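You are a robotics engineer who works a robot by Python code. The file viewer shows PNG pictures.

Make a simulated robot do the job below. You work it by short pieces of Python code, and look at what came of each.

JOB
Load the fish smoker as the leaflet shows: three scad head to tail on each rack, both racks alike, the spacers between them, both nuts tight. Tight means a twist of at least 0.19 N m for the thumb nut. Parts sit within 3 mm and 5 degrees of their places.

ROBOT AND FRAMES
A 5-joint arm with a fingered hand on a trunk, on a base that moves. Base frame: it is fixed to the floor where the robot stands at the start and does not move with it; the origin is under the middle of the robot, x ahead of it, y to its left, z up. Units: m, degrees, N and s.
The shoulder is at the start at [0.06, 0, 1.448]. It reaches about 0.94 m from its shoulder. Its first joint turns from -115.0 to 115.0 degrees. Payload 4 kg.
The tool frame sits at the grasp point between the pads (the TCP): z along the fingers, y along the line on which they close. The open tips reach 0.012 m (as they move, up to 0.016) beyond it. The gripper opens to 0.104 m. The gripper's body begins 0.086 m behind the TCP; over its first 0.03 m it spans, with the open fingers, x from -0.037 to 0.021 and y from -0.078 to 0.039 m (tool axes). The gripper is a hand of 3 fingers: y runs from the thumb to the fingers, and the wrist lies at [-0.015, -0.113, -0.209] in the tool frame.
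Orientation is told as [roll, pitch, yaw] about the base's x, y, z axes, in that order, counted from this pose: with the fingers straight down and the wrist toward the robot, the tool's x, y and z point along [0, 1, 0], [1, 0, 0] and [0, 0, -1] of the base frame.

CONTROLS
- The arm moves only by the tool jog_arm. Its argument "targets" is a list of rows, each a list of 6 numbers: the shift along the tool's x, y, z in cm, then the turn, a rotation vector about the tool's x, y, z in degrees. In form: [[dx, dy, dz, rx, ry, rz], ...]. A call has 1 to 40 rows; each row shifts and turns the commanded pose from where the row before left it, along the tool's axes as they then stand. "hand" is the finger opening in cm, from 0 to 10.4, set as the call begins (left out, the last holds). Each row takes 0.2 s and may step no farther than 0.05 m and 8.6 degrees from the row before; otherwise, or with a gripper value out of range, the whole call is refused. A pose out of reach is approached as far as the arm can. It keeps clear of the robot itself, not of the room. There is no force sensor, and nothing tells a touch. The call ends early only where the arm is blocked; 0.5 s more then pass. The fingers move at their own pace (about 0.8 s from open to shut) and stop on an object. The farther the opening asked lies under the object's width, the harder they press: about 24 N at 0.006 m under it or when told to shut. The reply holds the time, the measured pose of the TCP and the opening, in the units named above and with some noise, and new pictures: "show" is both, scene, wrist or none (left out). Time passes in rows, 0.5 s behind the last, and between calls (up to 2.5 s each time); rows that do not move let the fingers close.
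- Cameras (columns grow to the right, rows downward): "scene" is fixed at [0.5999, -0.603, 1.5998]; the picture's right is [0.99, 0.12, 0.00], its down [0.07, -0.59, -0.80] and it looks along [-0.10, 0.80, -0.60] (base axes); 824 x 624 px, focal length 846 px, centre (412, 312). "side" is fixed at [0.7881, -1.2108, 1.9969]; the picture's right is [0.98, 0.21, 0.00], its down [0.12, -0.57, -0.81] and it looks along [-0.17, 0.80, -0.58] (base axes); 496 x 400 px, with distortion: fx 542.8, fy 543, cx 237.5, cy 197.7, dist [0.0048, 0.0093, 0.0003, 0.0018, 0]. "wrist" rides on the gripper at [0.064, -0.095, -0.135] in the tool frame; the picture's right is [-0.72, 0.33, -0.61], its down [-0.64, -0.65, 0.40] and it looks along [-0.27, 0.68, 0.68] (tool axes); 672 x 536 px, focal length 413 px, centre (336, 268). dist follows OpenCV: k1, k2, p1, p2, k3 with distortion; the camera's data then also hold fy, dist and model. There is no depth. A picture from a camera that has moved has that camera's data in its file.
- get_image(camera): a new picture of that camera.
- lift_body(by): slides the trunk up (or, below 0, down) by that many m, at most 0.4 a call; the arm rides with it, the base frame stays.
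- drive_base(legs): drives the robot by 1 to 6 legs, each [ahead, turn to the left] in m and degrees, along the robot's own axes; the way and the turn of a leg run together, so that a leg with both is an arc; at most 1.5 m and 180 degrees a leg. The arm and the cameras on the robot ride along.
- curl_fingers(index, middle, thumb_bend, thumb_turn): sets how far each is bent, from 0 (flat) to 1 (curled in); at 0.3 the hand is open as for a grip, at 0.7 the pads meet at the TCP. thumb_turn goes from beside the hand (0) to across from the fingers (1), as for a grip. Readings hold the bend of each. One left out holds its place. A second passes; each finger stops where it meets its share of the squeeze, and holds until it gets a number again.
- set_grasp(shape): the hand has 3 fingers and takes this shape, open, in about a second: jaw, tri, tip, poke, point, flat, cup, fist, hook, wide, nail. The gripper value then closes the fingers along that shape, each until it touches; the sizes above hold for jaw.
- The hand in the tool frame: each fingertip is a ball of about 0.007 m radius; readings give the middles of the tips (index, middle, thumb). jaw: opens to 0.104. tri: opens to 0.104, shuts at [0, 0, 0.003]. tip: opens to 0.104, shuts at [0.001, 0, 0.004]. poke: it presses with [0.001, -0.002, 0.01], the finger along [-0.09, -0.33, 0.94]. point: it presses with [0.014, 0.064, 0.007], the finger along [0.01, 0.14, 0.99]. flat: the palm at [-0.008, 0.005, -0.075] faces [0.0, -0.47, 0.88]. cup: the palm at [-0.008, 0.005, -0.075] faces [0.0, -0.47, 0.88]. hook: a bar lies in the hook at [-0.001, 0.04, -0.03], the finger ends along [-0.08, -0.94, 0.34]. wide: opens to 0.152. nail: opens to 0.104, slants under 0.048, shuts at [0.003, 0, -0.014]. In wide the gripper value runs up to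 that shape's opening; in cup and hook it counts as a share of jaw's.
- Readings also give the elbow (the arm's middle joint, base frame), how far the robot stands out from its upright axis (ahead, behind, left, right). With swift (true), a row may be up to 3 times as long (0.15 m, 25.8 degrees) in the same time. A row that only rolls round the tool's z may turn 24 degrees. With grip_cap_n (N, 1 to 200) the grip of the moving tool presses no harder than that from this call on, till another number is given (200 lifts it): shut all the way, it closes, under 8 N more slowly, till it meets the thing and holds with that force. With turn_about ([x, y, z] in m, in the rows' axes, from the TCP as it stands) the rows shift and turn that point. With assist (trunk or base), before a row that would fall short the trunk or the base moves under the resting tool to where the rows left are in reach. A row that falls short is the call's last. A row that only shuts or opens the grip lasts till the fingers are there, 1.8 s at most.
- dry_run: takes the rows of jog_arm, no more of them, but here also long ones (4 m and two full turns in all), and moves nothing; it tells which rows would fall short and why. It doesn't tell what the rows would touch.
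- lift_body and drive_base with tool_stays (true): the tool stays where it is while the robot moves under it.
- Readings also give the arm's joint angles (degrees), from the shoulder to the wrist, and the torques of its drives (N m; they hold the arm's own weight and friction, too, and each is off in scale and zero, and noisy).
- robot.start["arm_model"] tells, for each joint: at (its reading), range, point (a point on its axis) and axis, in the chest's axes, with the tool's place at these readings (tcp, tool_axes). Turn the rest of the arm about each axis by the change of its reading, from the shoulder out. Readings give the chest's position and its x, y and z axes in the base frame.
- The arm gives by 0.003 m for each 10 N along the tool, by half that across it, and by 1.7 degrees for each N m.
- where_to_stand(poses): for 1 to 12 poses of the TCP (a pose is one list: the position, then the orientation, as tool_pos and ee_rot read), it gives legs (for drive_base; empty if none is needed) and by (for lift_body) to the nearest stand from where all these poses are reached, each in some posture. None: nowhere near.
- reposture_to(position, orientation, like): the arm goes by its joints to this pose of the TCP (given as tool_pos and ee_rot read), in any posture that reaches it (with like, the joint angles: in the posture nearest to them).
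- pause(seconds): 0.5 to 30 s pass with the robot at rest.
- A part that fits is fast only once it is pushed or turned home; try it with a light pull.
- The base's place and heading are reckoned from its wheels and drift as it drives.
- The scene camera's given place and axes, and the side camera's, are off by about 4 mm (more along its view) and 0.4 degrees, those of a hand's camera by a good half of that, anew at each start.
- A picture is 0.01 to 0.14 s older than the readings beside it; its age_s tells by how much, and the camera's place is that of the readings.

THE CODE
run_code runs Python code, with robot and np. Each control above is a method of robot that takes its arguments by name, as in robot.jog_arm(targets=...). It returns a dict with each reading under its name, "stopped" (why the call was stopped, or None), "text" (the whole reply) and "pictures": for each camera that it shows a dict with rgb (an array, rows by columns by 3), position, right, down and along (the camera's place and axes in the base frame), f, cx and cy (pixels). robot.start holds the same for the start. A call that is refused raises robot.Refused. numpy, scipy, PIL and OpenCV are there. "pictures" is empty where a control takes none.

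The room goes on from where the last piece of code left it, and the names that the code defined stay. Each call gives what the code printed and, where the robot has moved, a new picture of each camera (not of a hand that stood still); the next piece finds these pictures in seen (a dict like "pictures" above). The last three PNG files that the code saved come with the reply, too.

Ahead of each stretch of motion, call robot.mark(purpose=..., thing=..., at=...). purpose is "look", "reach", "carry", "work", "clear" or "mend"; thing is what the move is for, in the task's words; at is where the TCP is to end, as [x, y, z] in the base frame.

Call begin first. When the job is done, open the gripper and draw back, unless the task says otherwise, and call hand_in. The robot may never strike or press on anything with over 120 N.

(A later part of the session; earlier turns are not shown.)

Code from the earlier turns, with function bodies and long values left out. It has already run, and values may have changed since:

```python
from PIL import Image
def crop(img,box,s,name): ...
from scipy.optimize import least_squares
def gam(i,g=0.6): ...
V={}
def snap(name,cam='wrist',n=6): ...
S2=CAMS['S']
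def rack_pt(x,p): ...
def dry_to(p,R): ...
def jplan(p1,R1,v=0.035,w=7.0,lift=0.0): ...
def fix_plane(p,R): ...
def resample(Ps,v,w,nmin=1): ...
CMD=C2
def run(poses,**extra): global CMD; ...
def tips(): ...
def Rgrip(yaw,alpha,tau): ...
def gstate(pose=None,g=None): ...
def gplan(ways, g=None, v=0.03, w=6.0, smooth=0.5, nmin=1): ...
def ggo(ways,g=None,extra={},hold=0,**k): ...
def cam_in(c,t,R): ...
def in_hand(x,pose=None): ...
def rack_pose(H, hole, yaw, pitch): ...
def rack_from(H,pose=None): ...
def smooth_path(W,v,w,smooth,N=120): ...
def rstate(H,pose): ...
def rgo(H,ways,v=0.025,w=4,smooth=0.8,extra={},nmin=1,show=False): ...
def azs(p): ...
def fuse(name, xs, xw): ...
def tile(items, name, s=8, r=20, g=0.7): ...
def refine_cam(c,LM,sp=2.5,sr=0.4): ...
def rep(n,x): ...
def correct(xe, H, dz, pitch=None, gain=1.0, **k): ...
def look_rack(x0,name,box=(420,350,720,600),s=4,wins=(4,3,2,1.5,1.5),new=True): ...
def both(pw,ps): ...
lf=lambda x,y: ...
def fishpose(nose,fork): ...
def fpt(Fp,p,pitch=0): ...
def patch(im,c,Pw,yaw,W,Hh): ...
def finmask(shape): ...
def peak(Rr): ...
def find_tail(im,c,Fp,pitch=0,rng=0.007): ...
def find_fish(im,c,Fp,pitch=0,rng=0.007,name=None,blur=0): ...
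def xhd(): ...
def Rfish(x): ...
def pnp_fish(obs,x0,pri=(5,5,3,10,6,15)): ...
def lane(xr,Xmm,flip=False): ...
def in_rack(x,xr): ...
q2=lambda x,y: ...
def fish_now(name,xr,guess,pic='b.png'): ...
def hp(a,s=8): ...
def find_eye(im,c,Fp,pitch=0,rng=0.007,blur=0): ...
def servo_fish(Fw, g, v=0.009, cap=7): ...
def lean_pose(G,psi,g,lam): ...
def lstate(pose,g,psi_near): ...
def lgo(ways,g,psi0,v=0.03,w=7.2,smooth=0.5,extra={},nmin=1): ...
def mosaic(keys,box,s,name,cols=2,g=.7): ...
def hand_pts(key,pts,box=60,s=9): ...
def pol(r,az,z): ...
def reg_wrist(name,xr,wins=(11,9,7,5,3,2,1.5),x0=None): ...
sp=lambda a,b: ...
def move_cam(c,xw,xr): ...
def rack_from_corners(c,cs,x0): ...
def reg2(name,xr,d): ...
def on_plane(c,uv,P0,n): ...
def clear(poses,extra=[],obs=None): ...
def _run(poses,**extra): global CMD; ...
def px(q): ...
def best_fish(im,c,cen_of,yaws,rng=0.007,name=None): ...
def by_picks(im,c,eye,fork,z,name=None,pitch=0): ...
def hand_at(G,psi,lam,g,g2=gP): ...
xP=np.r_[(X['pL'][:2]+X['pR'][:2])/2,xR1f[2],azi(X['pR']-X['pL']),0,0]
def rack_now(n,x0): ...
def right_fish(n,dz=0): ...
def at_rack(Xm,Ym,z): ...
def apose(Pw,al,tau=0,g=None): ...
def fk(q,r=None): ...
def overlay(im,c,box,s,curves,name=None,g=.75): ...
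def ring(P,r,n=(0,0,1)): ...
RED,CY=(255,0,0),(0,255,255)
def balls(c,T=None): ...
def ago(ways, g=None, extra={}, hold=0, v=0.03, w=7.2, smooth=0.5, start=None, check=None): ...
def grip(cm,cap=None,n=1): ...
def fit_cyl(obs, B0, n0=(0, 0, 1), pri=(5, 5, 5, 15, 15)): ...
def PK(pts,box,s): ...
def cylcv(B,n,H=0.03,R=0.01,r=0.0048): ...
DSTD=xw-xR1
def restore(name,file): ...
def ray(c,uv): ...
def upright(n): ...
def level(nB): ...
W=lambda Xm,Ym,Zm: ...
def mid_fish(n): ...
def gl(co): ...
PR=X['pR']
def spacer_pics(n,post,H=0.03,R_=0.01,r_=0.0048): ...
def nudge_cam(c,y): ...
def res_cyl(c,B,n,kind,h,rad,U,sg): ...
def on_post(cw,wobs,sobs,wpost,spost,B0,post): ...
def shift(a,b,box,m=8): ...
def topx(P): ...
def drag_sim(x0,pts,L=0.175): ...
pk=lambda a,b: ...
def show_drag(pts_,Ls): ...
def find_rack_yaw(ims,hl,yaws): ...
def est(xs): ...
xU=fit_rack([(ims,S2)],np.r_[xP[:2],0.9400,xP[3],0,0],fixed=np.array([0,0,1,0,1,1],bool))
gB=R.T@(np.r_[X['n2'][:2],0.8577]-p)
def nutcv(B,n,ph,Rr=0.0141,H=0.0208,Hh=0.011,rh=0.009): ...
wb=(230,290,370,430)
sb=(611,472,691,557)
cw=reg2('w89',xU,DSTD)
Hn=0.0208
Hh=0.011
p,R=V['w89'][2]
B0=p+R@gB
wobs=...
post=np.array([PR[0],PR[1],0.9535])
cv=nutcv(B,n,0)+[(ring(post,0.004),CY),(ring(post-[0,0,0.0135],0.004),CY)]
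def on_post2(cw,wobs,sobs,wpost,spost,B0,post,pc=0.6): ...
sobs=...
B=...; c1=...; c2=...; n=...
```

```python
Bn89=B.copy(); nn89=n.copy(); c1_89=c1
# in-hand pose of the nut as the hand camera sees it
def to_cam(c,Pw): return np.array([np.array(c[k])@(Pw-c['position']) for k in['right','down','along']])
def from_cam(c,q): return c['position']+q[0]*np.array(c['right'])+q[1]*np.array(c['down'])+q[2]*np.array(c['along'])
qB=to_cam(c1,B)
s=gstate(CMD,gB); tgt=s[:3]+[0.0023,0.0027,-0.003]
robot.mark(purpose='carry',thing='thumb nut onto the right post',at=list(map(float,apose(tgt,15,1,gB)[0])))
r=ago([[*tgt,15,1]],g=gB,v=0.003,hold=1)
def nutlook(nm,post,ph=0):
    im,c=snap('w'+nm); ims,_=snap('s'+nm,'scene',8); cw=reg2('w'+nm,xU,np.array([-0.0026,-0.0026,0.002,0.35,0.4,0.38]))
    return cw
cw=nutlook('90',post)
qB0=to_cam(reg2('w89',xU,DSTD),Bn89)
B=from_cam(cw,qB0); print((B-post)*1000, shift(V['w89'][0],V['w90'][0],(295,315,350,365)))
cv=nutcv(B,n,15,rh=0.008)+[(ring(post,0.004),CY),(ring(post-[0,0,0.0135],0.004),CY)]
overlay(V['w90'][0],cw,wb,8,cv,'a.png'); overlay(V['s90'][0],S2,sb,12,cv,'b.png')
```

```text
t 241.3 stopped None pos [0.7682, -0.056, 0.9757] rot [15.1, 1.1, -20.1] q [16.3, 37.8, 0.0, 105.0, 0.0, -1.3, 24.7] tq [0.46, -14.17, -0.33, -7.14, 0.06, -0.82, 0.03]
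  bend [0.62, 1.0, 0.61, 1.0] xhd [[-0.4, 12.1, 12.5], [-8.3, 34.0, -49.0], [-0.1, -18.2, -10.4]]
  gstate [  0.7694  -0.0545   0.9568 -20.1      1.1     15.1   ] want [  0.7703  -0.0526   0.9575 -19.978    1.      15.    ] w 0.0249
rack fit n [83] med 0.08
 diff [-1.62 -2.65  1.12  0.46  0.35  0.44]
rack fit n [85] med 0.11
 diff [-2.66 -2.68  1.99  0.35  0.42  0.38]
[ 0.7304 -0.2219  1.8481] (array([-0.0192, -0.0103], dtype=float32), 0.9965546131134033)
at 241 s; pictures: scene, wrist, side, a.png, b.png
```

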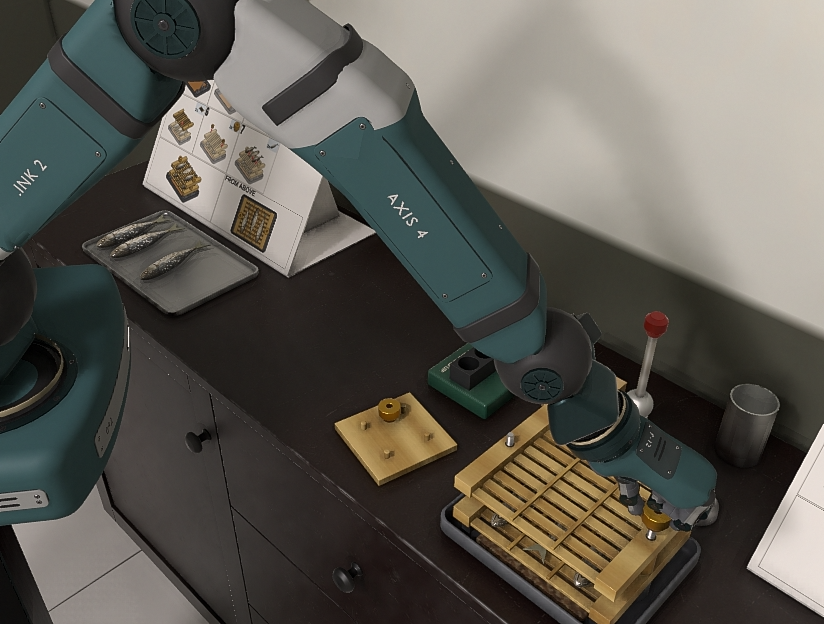

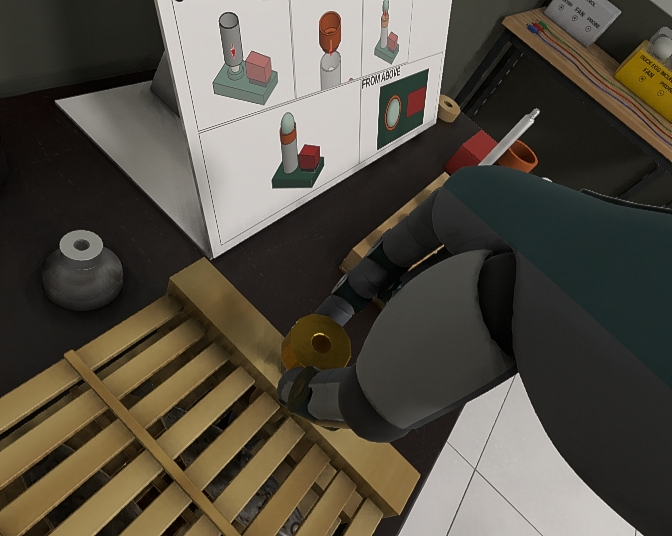

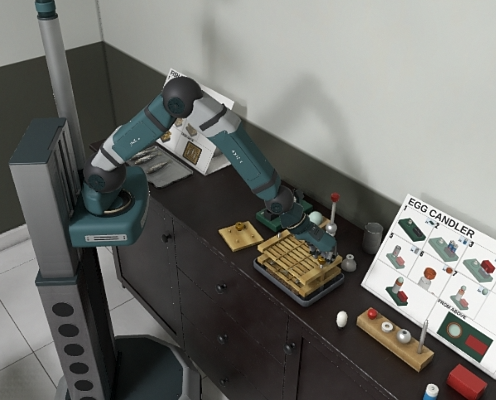

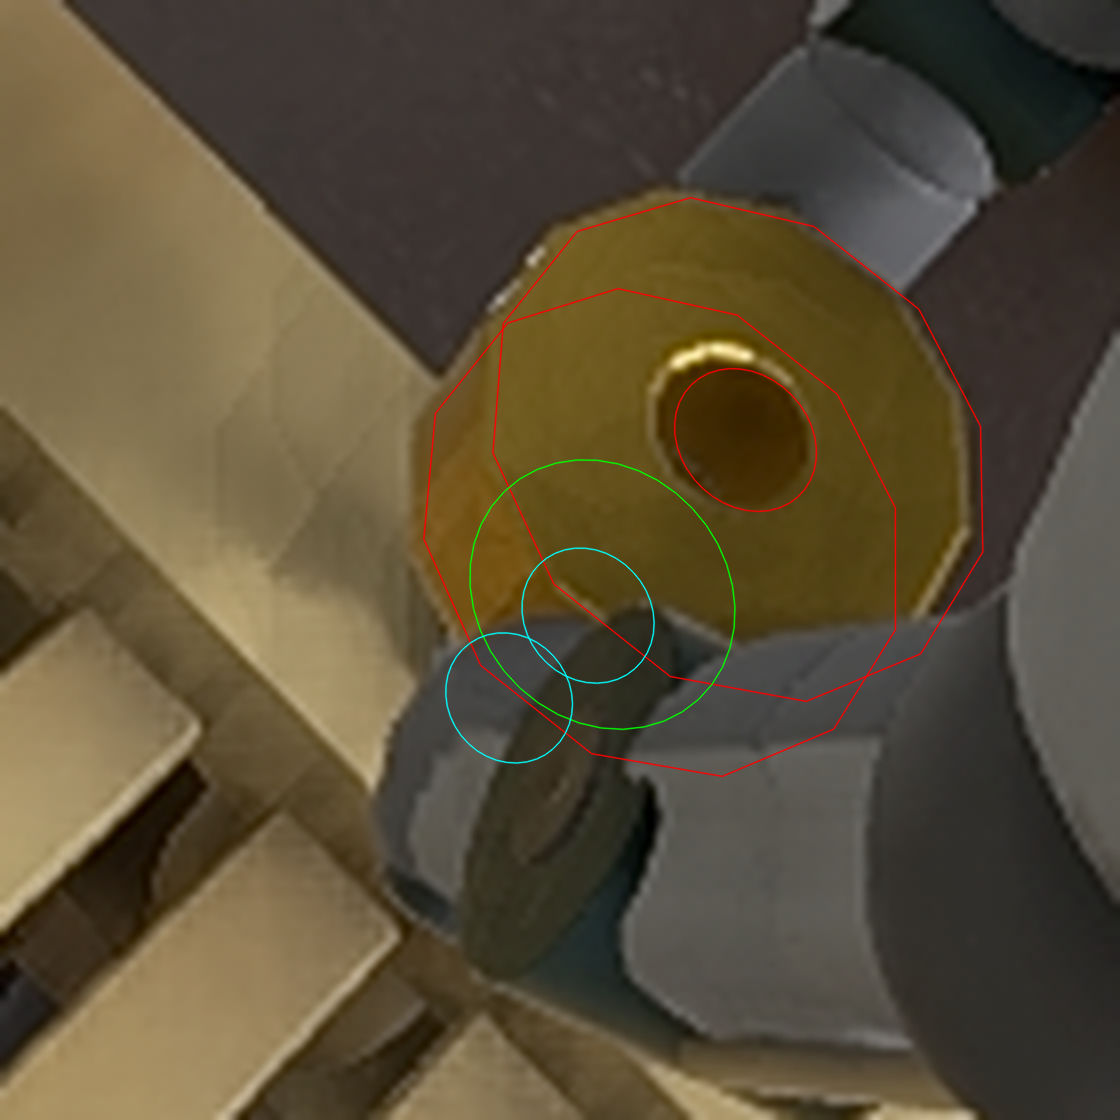

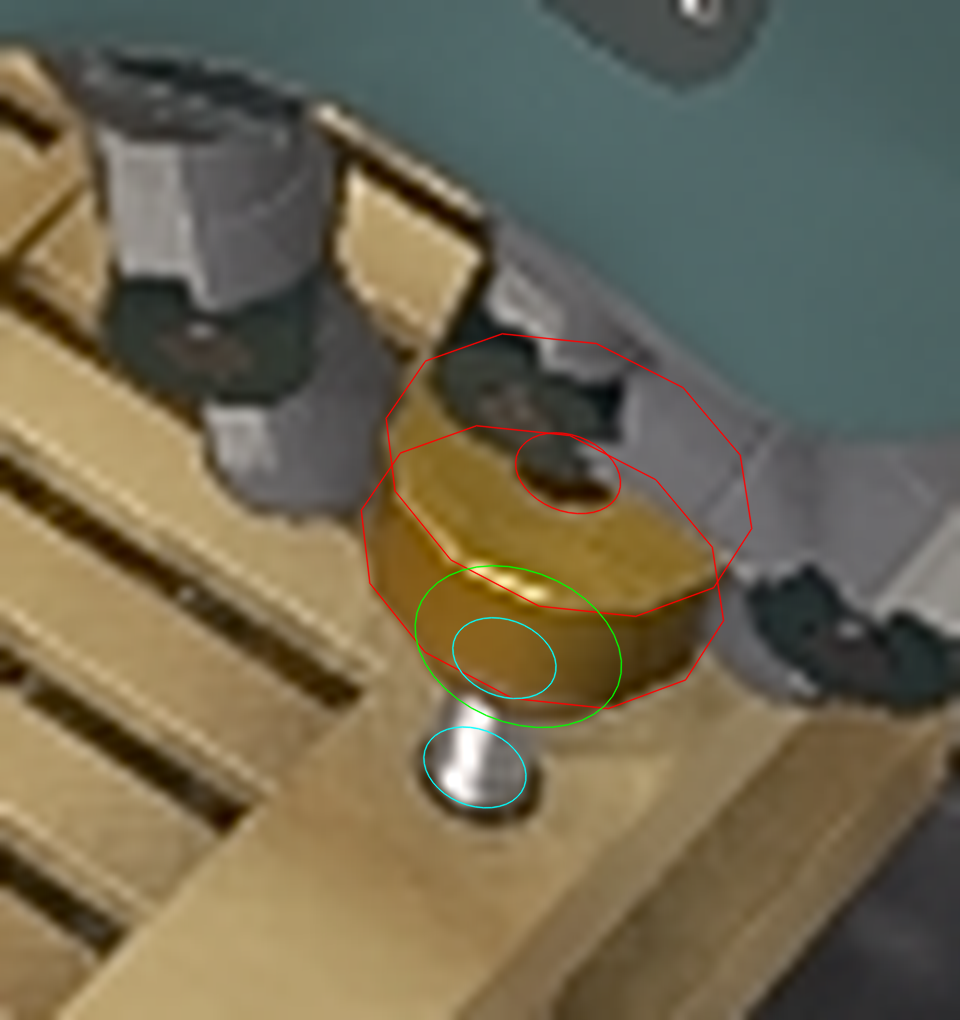

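```python
s=gstate(CMD,gB); tgt=s[:3]+[-0.0003,0.0001,-0.0045]
r=ago([[*tgt,15,1]],g=gB,v=0.002,hold=1)
cw=nutlook('91',post)
B=from_cam(cw,qB0); print((B-post)*1000, shift(V['w89'][0],V['w91'][0],(295,315,350,365)))
cv=nutcv(B,n,15,rh=0.008)+[(ring(post,0.004),CY),(ring(post-[0,0,0.0135],0.004),CY)]
overlay(V['w91'][0],cw,wb,8,cv,'a.png'); overlay(V['s91'][0],S2,sb,12,cv,'b.png')
```

```text
t 242.2 stopped None pos [0.7654, -0.0548, 0.9714] rot [15.2, 1.0, -20.2] q [16.3, 38.2, 0.0, 105.1, 0.0, -2.0, 24.7] tq [0.15, -13.73, -0.66, -7.63, 0.06, -0.77, 0.0]
  bend [0.62, 1.0, 0.61, 1.0] xhd [[-0.4, 12.1, 12.5], [-8.3, 34.0, -49.0], [-0.1, -18.2, -10.4]]
  off 3.5 0.31 cmd moved by [-1.  -0.  -0.9]
  gstate [  0.7666  -0.0533   0.9525 -20.2      1.      15.2   ] want [  0.77    -0.0525   0.953  -19.969    1.      15.    ] w 0.0249
rack fit n [85] med 0.08
 diff [-2.11 -3.35  1.12  0.39  0.39  0.3 ]
[-0.028  -0.4515 -2.4194] (array([-0.0222, -0.0096], dtype=float32), 0.9959428906440735)
at 242 s; pictures: scene, wrist, side, a.png, b.png
```

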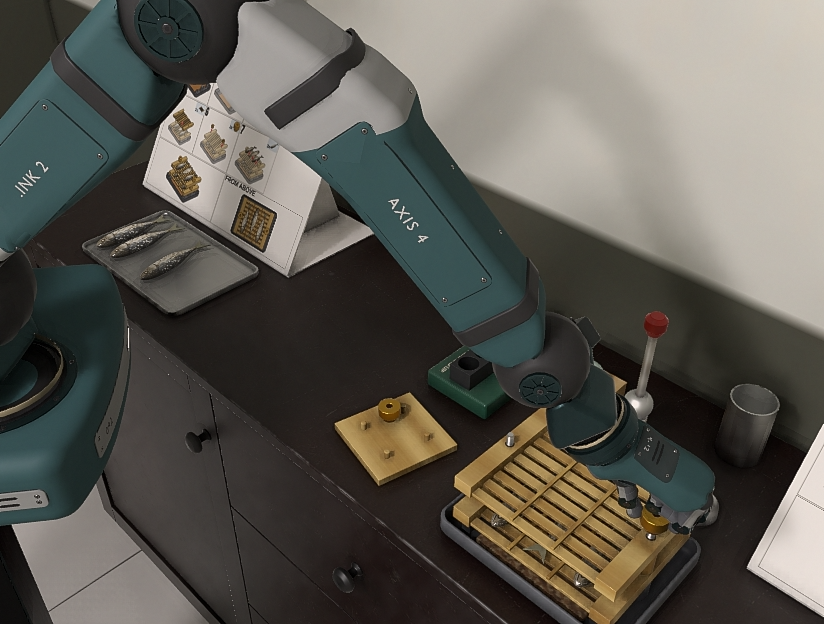

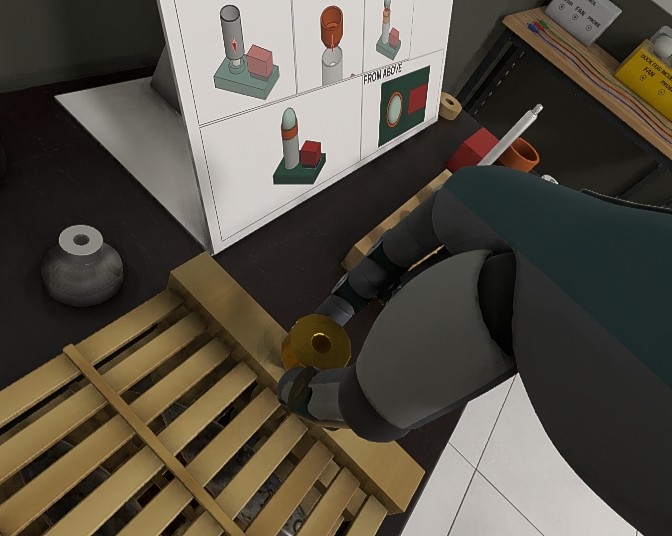

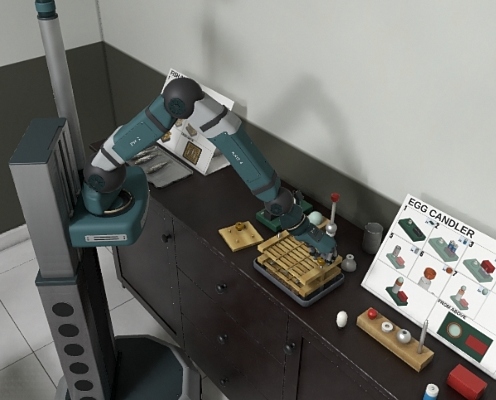

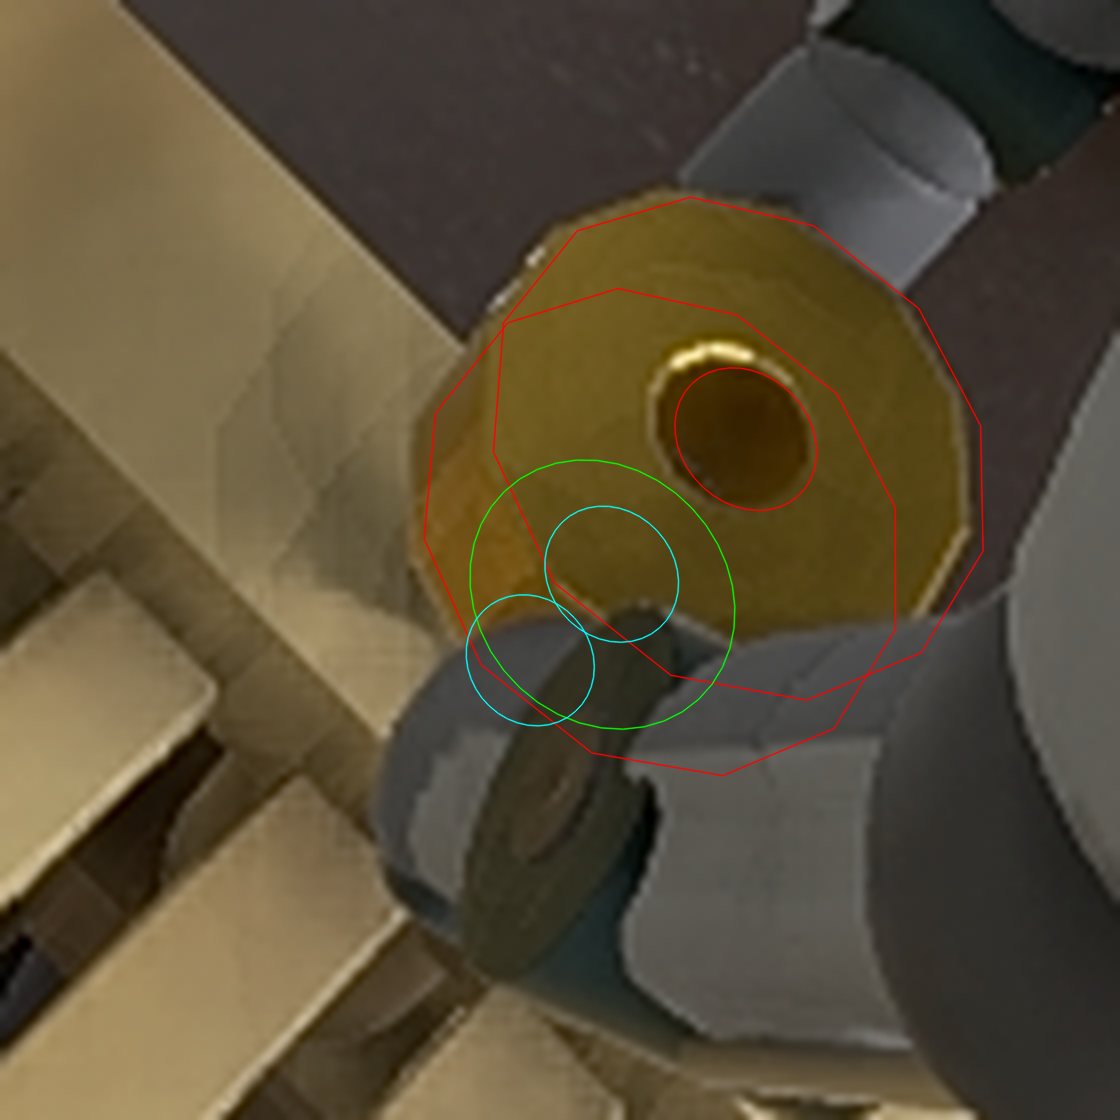

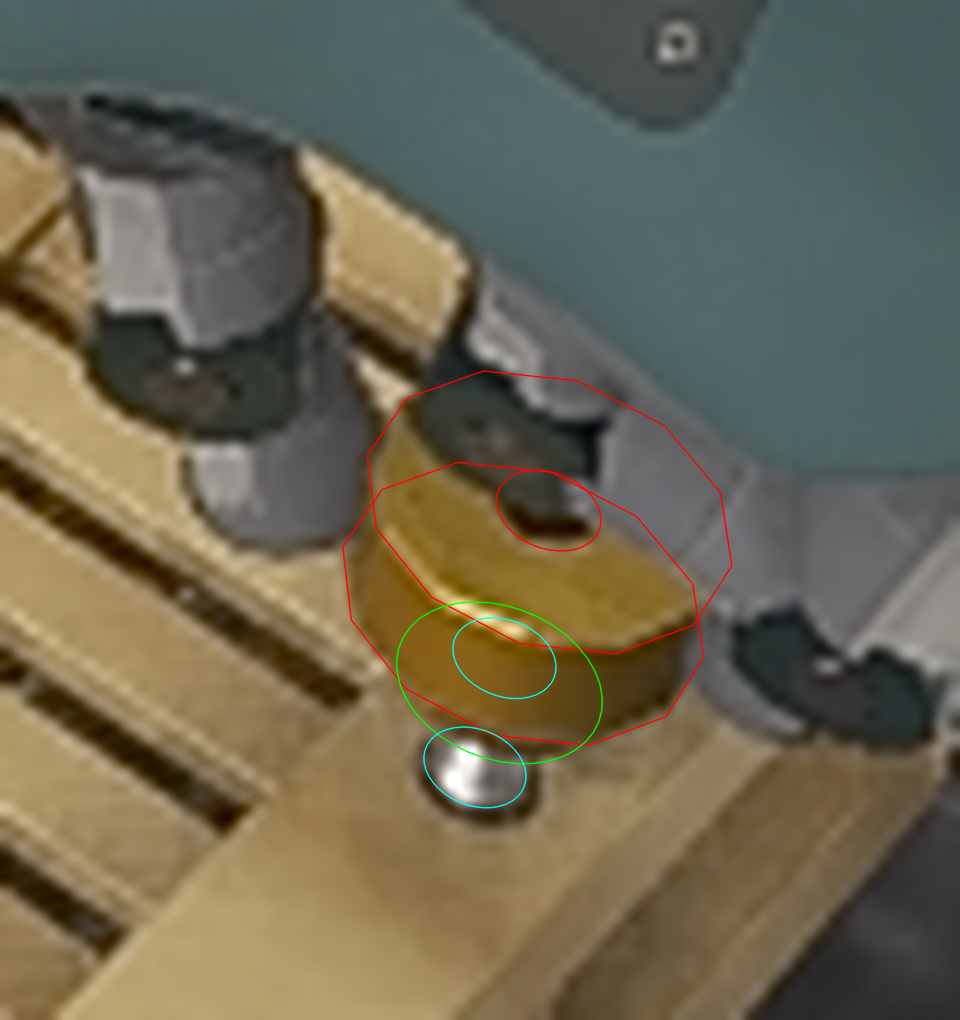

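```python
s=gstate(CMD,gB); print(s); tgt=s[:3]+[0.0003,0.0002,-0.003]
r=ago([[*tgt,15,1]],g=gB,v=0.002,hold=1)
cw=nutlook('92',post)
B=from_cam(cw,qB0); print((B-post)*1000, shift(V['w89'][0],V['w92'][0],(295,315,350,365)))
cv=nutcv(B,n,15,rh=0.008)+[(ring(post,0.004),CY),(ring(post-[0,0,0.0135],0.004),CY)]
overlay(V['w92'][0],cw,wb,8,cv,'a.png'); overlay(V['s92'][0],S2,sb,12,cv,'b.png')
```

```text
[  0.769   -0.0526   0.9521 -20.0084   0.9766  15.0064]
t 243.0 stopped None pos [0.7676, -0.0541, 0.9676] rot [15.2, 1.0, -20.2] q [16.3, 38.7, 0.0, 105.0, 0.0, -2.3, 24.7] tq [0.61, -13.58, -0.59, -7.54, 0.04, -0.78, 0.0]
  bend [0.62, 1.0, 0.61, 1.0] xhd [[-0.4, 12.1, 12.5], [-8.3, 34.0, -49.0], [-0.1, -18.2, -10.4]]
  gstate [  0.7688  -0.0526   0.9487 -20.2      1.      15.2   ] want [  0.7693  -0.0524   0.9491 -19.9443   1.      15.    ] w 0.0249
rack fit n [83] med 0.09
 diff [-1.36 -3.18  1.06  0.32  0.37  0.32]
[ 0.36    0.1512 -6.2576] (array([-0.0211, -0.0093], dtype=float32), 0.9958775043487549)
at 243 s; pictures: scene, wrist, side, a.png, b.png
```

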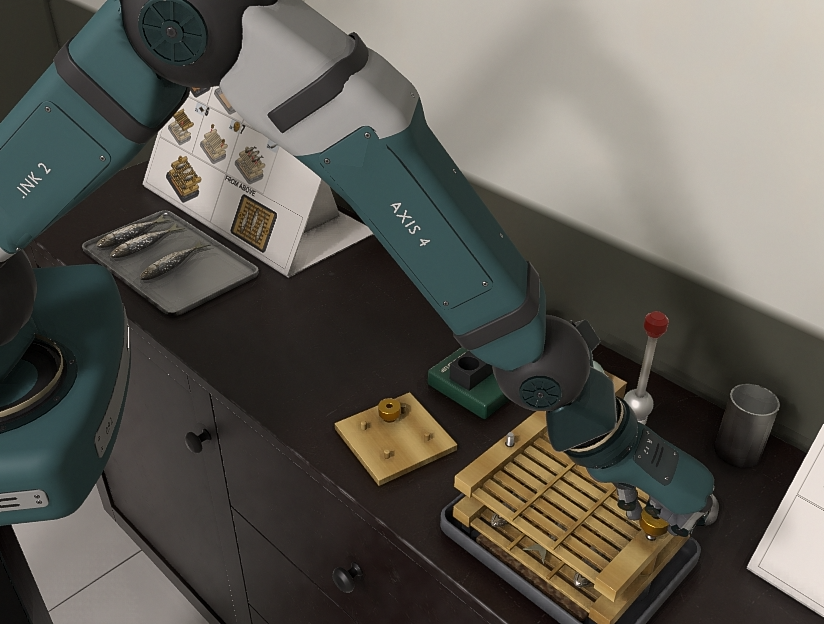

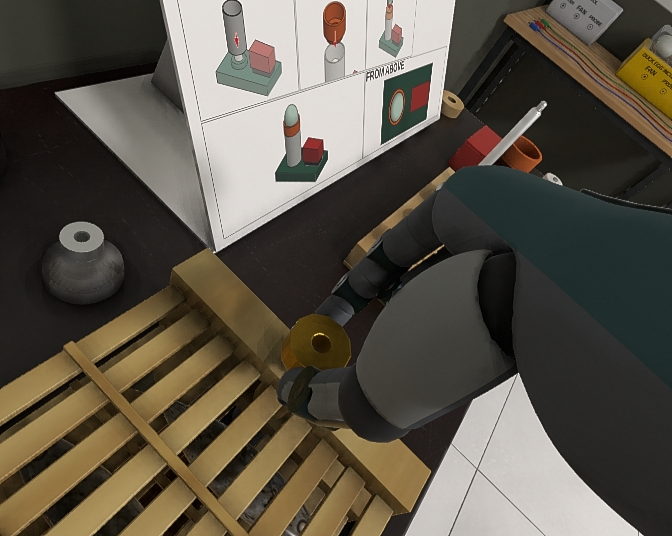

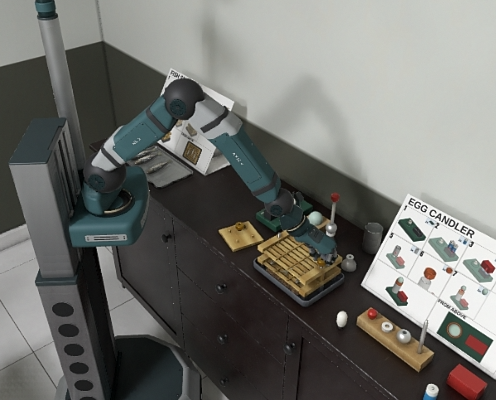

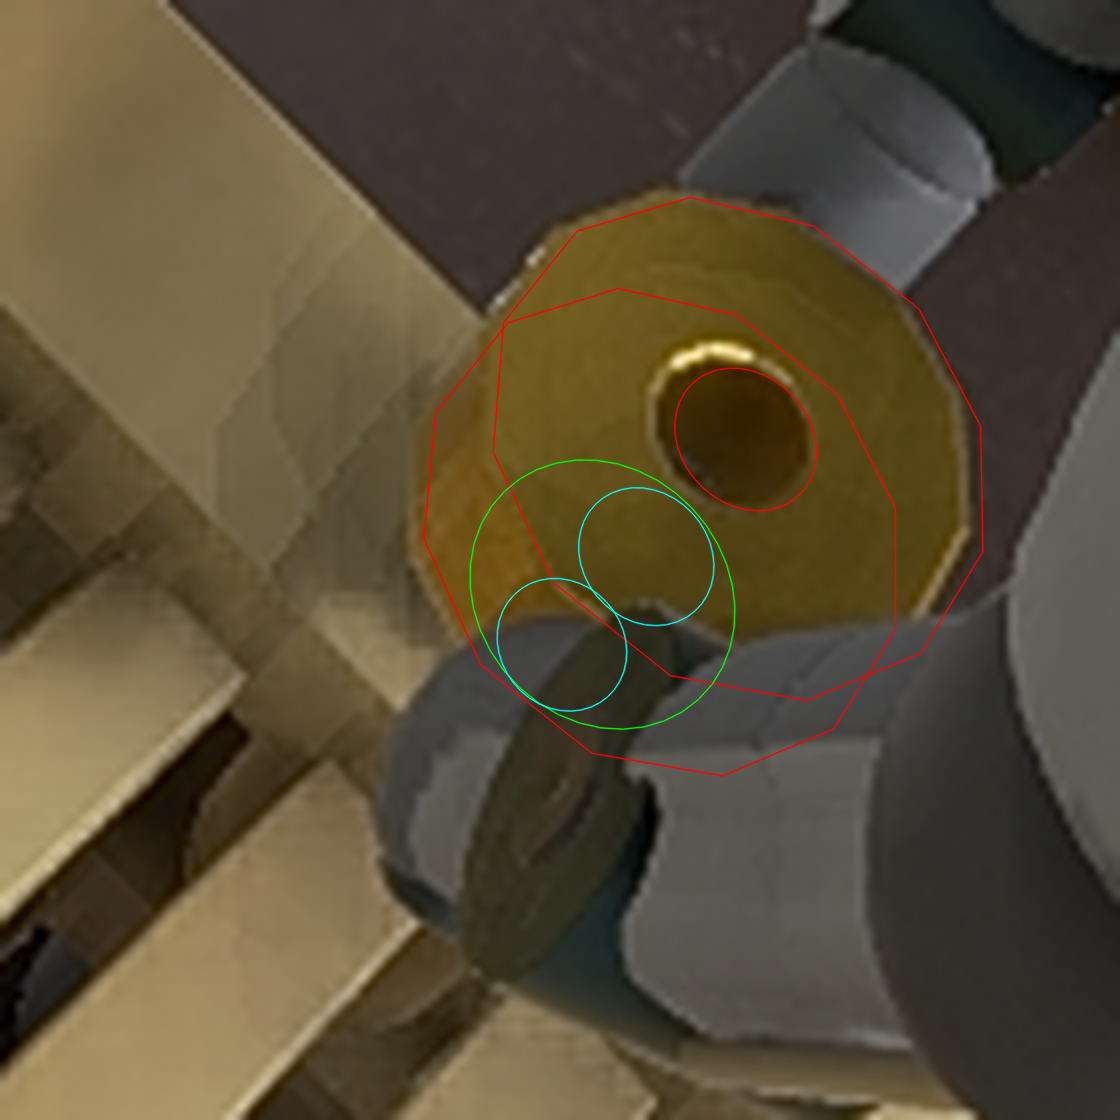

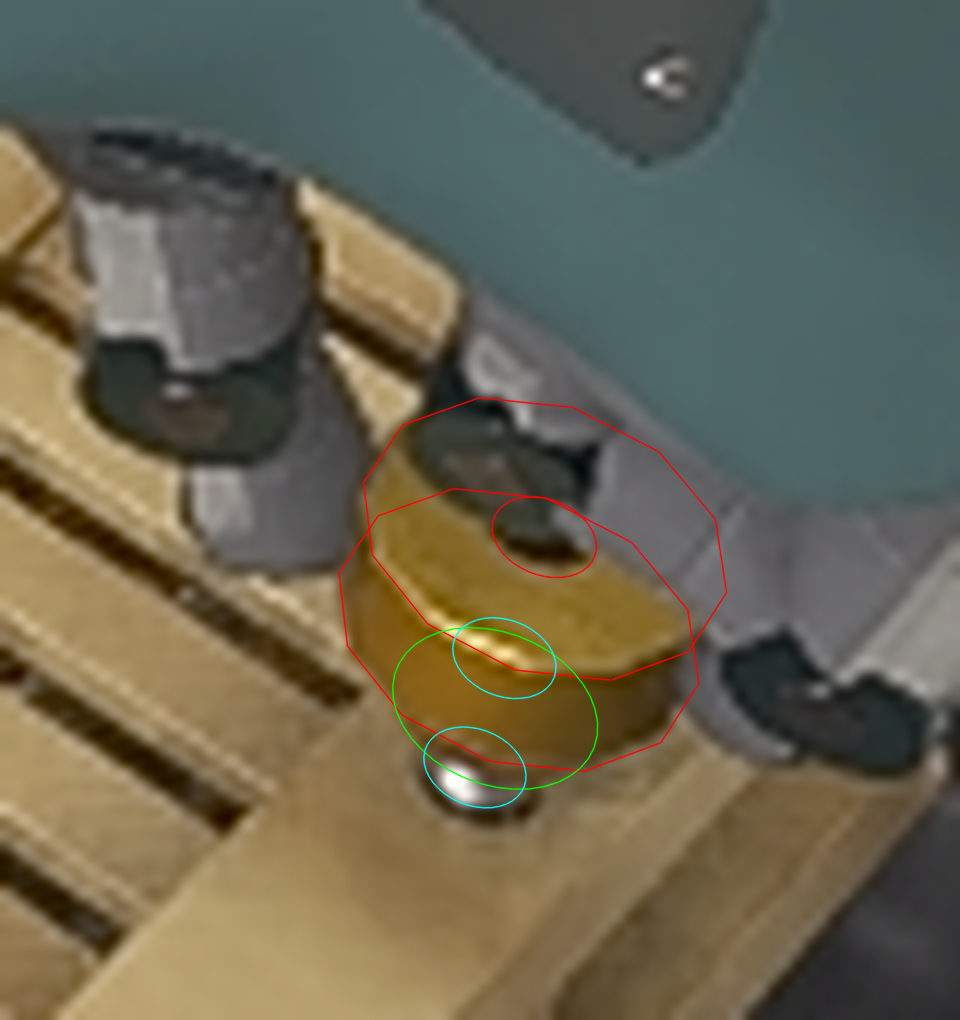

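```python
s=gstate(CMD,gB); tgt=s[:3]+[0.0,0.0,-0.0033]
r=ago([[*tgt,15,1]],g=gB,v=0.002,hold=1)
cw=nutlook('93',post)
B=from_cam(cw,qB0); print((B-post)*1000, shift(V['w89'][0],V['w93'][0],(295,315,350,365)))
cv=nutcv(B,n,15,rh=0.008)+[(ring(post,0.004),CY),(ring(post-[0,0,0.0135],0.004),CY)]
overlay(V['w93'][0],cw,wb,8,cv,'a.png'); overlay(V['s93'][0],S2,sb,12,cv,'b.png')
```

```text
t 243.6 stopped None pos [0.7686, -0.0541, 0.9632] rot [15.1, 1.1, -20.1] q [16.3, 39.2, 0.0, 104.9, 0.0, -2.7, 24.7] tq [0.2, -14.5, -0.75, -7.16, 0.09, -0.87, 0.0]
  bend [0.62, 1.0, 0.61, 1.0] xhd [[-0.4, 12.1, 12.5], [-8.3, 34.0, -49.0], [-0.1, -18.2, -10.4]]
  gstate [  0.7698  -0.0526   0.9443 -20.1      1.1     15.1   ] want [  0.7693  -0.0524   0.9458 -19.935    1.      15.    ] w 0.025
rack fit n [86] med 0.09
 diff [-1.86 -2.63  2.46  0.4   0.49  0.33]
[ 0.3592  0.2758 -9.8805] (array([0.4509, 0.3413], dtype=float32), 0.8820075988769531)
at 244 s; pictures: scene, wrist, side, a.png, b.png
```

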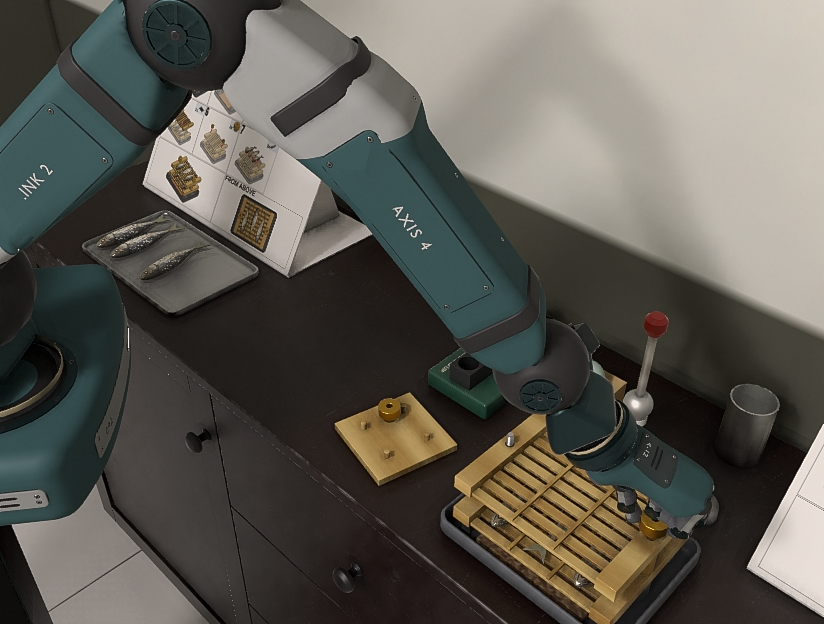

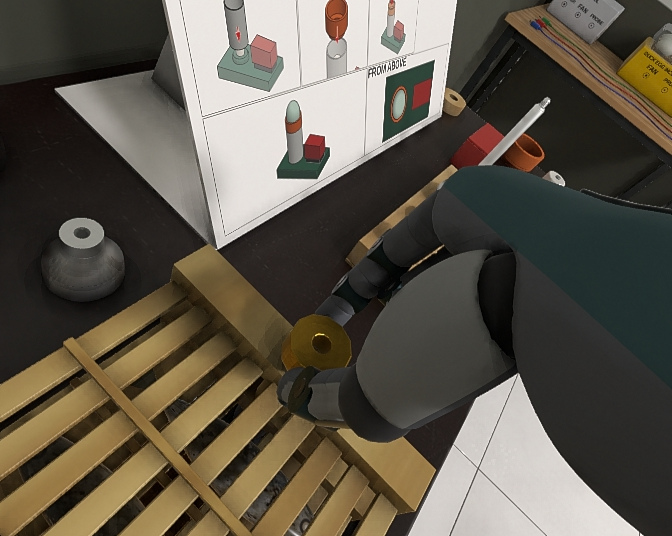

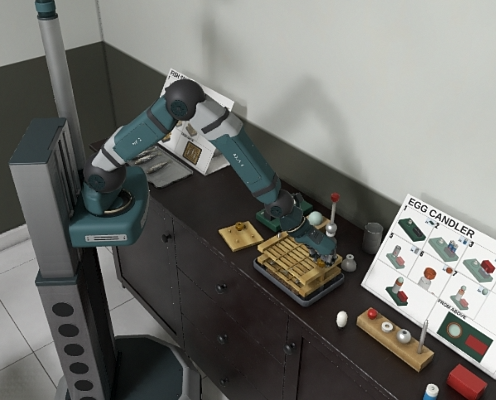

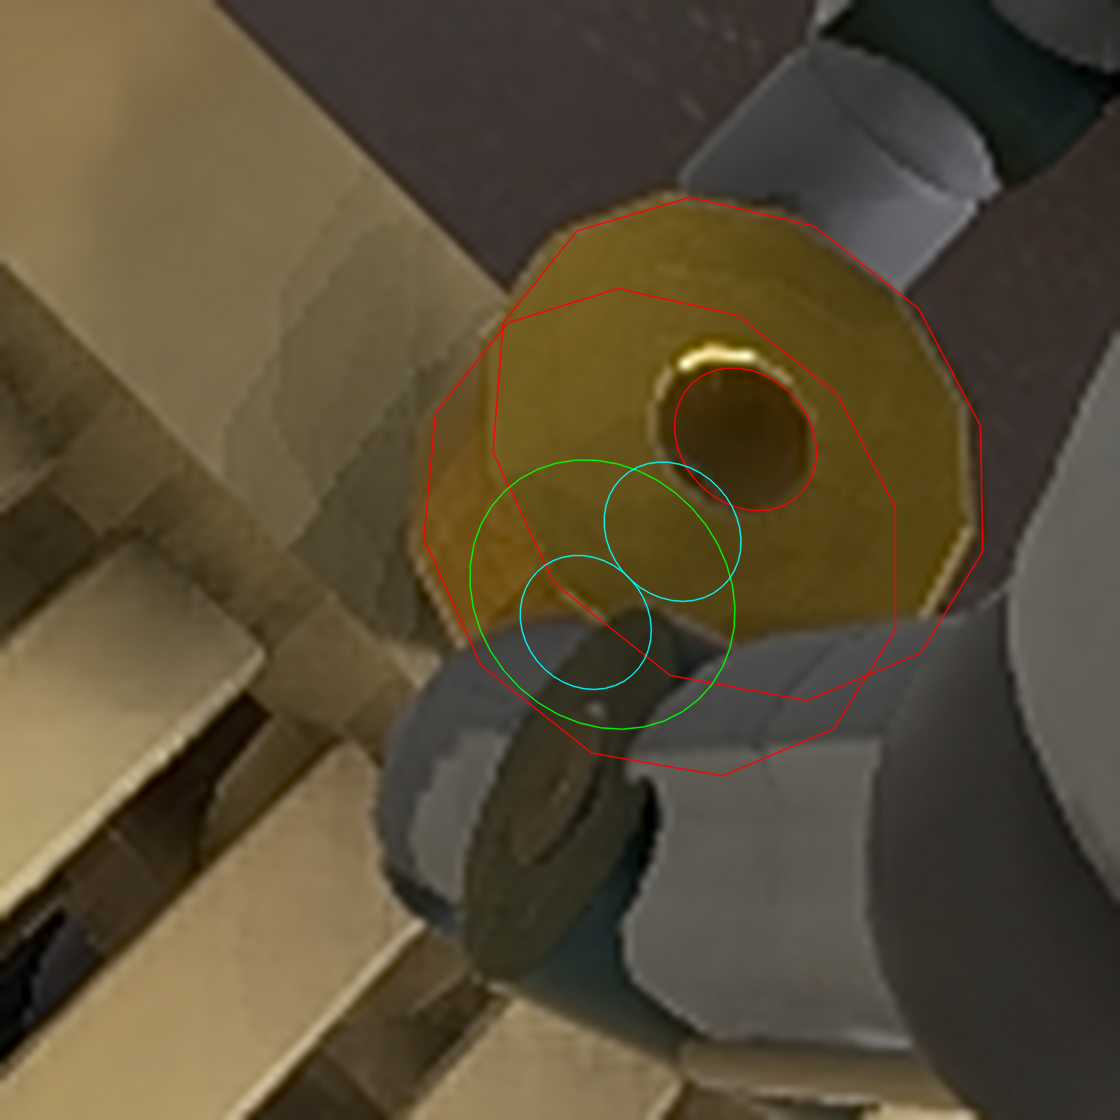

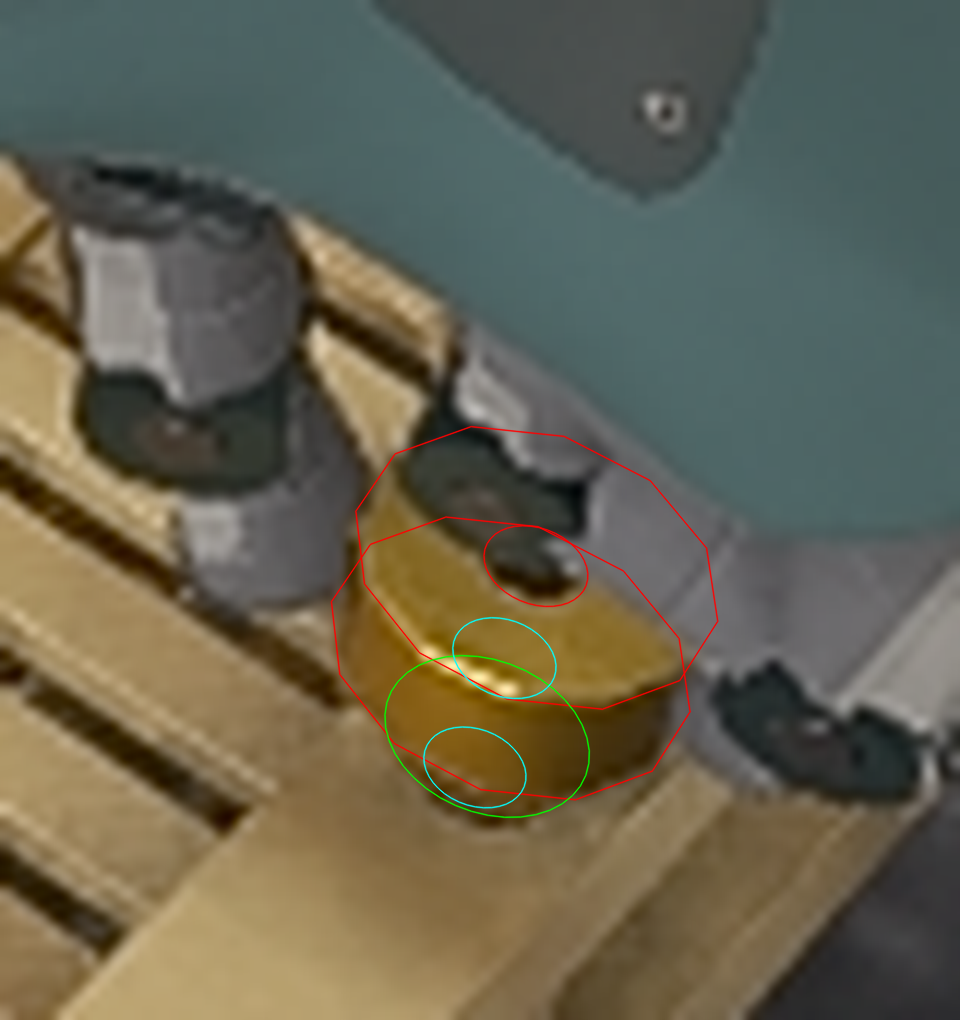

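```python
s=gstate(CMD,gB); tgt=s[:3]+[0.0,0.0,-0.0017]
r=ago([[*tgt,15,1]],g=gB,v=0.002,hold=1)
cw=nutlook('94',post)
B=from_cam(cw,qB0); print((B-post)*1000, shift(V['w89'][0],V['w94'][0],(295,315,350,365)), shift(V['s93'][0],V['s94'][0],(641,520,667,540)), shift(V['s92'][0],V['s93'][0],(641,518,667,536)))
cv=nutcv(B,n,15,rh=0.008)+[(ring(post,0.004),CY),(ring(post-[0,0,0.0135],0.004),CY)]
overlay(V['w94'][0],cw,wb,8,cv,'a.png'); overlay(V['s94'][0],S2,sb,12,cv,'b.png')
```

```text
t 244.1 stopped None pos [0.7686, -0.0542, 0.9628] rot [15.1, 1.0, -20.1] q [16.3, 39.3, 0.0, 104.9, 0.0, -2.8, 24.7] tq [0.12, -13.62, -0.97, -6.81, 0.02, -0.54, -0.01]
  bend [0.62, 1.0, 0.61, 1.0] xhd [[-0.4, 12.1, 12.5], [-8.3, 34.0, -49.0], [-0.1, -18.2, -10.4]]
  gstate [  0.7698  -0.0527   0.9439 -20.1      1.      15.1   ] want [  0.7693  -0.0524   0.9441 -19.9256   1.      15.    ] w 0.0252
rack fit n [86] med 0.11
 diff [-1.84 -2.67  2.42  0.41  0.52  0.31]
[  0.3385   0.1616 -10.1986] (array([ 0.3902, -0.0181], dtype=float32), 0.9486437439918518) (array([-0.0275,  0.0075], dtype=float32), 0.9920012950897217) (array([-0.1954,  2.9461], dtype=float32), 0.8683670163154602)
at 244 s; pictures: scene, wrist, side, a.png, b.png
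```

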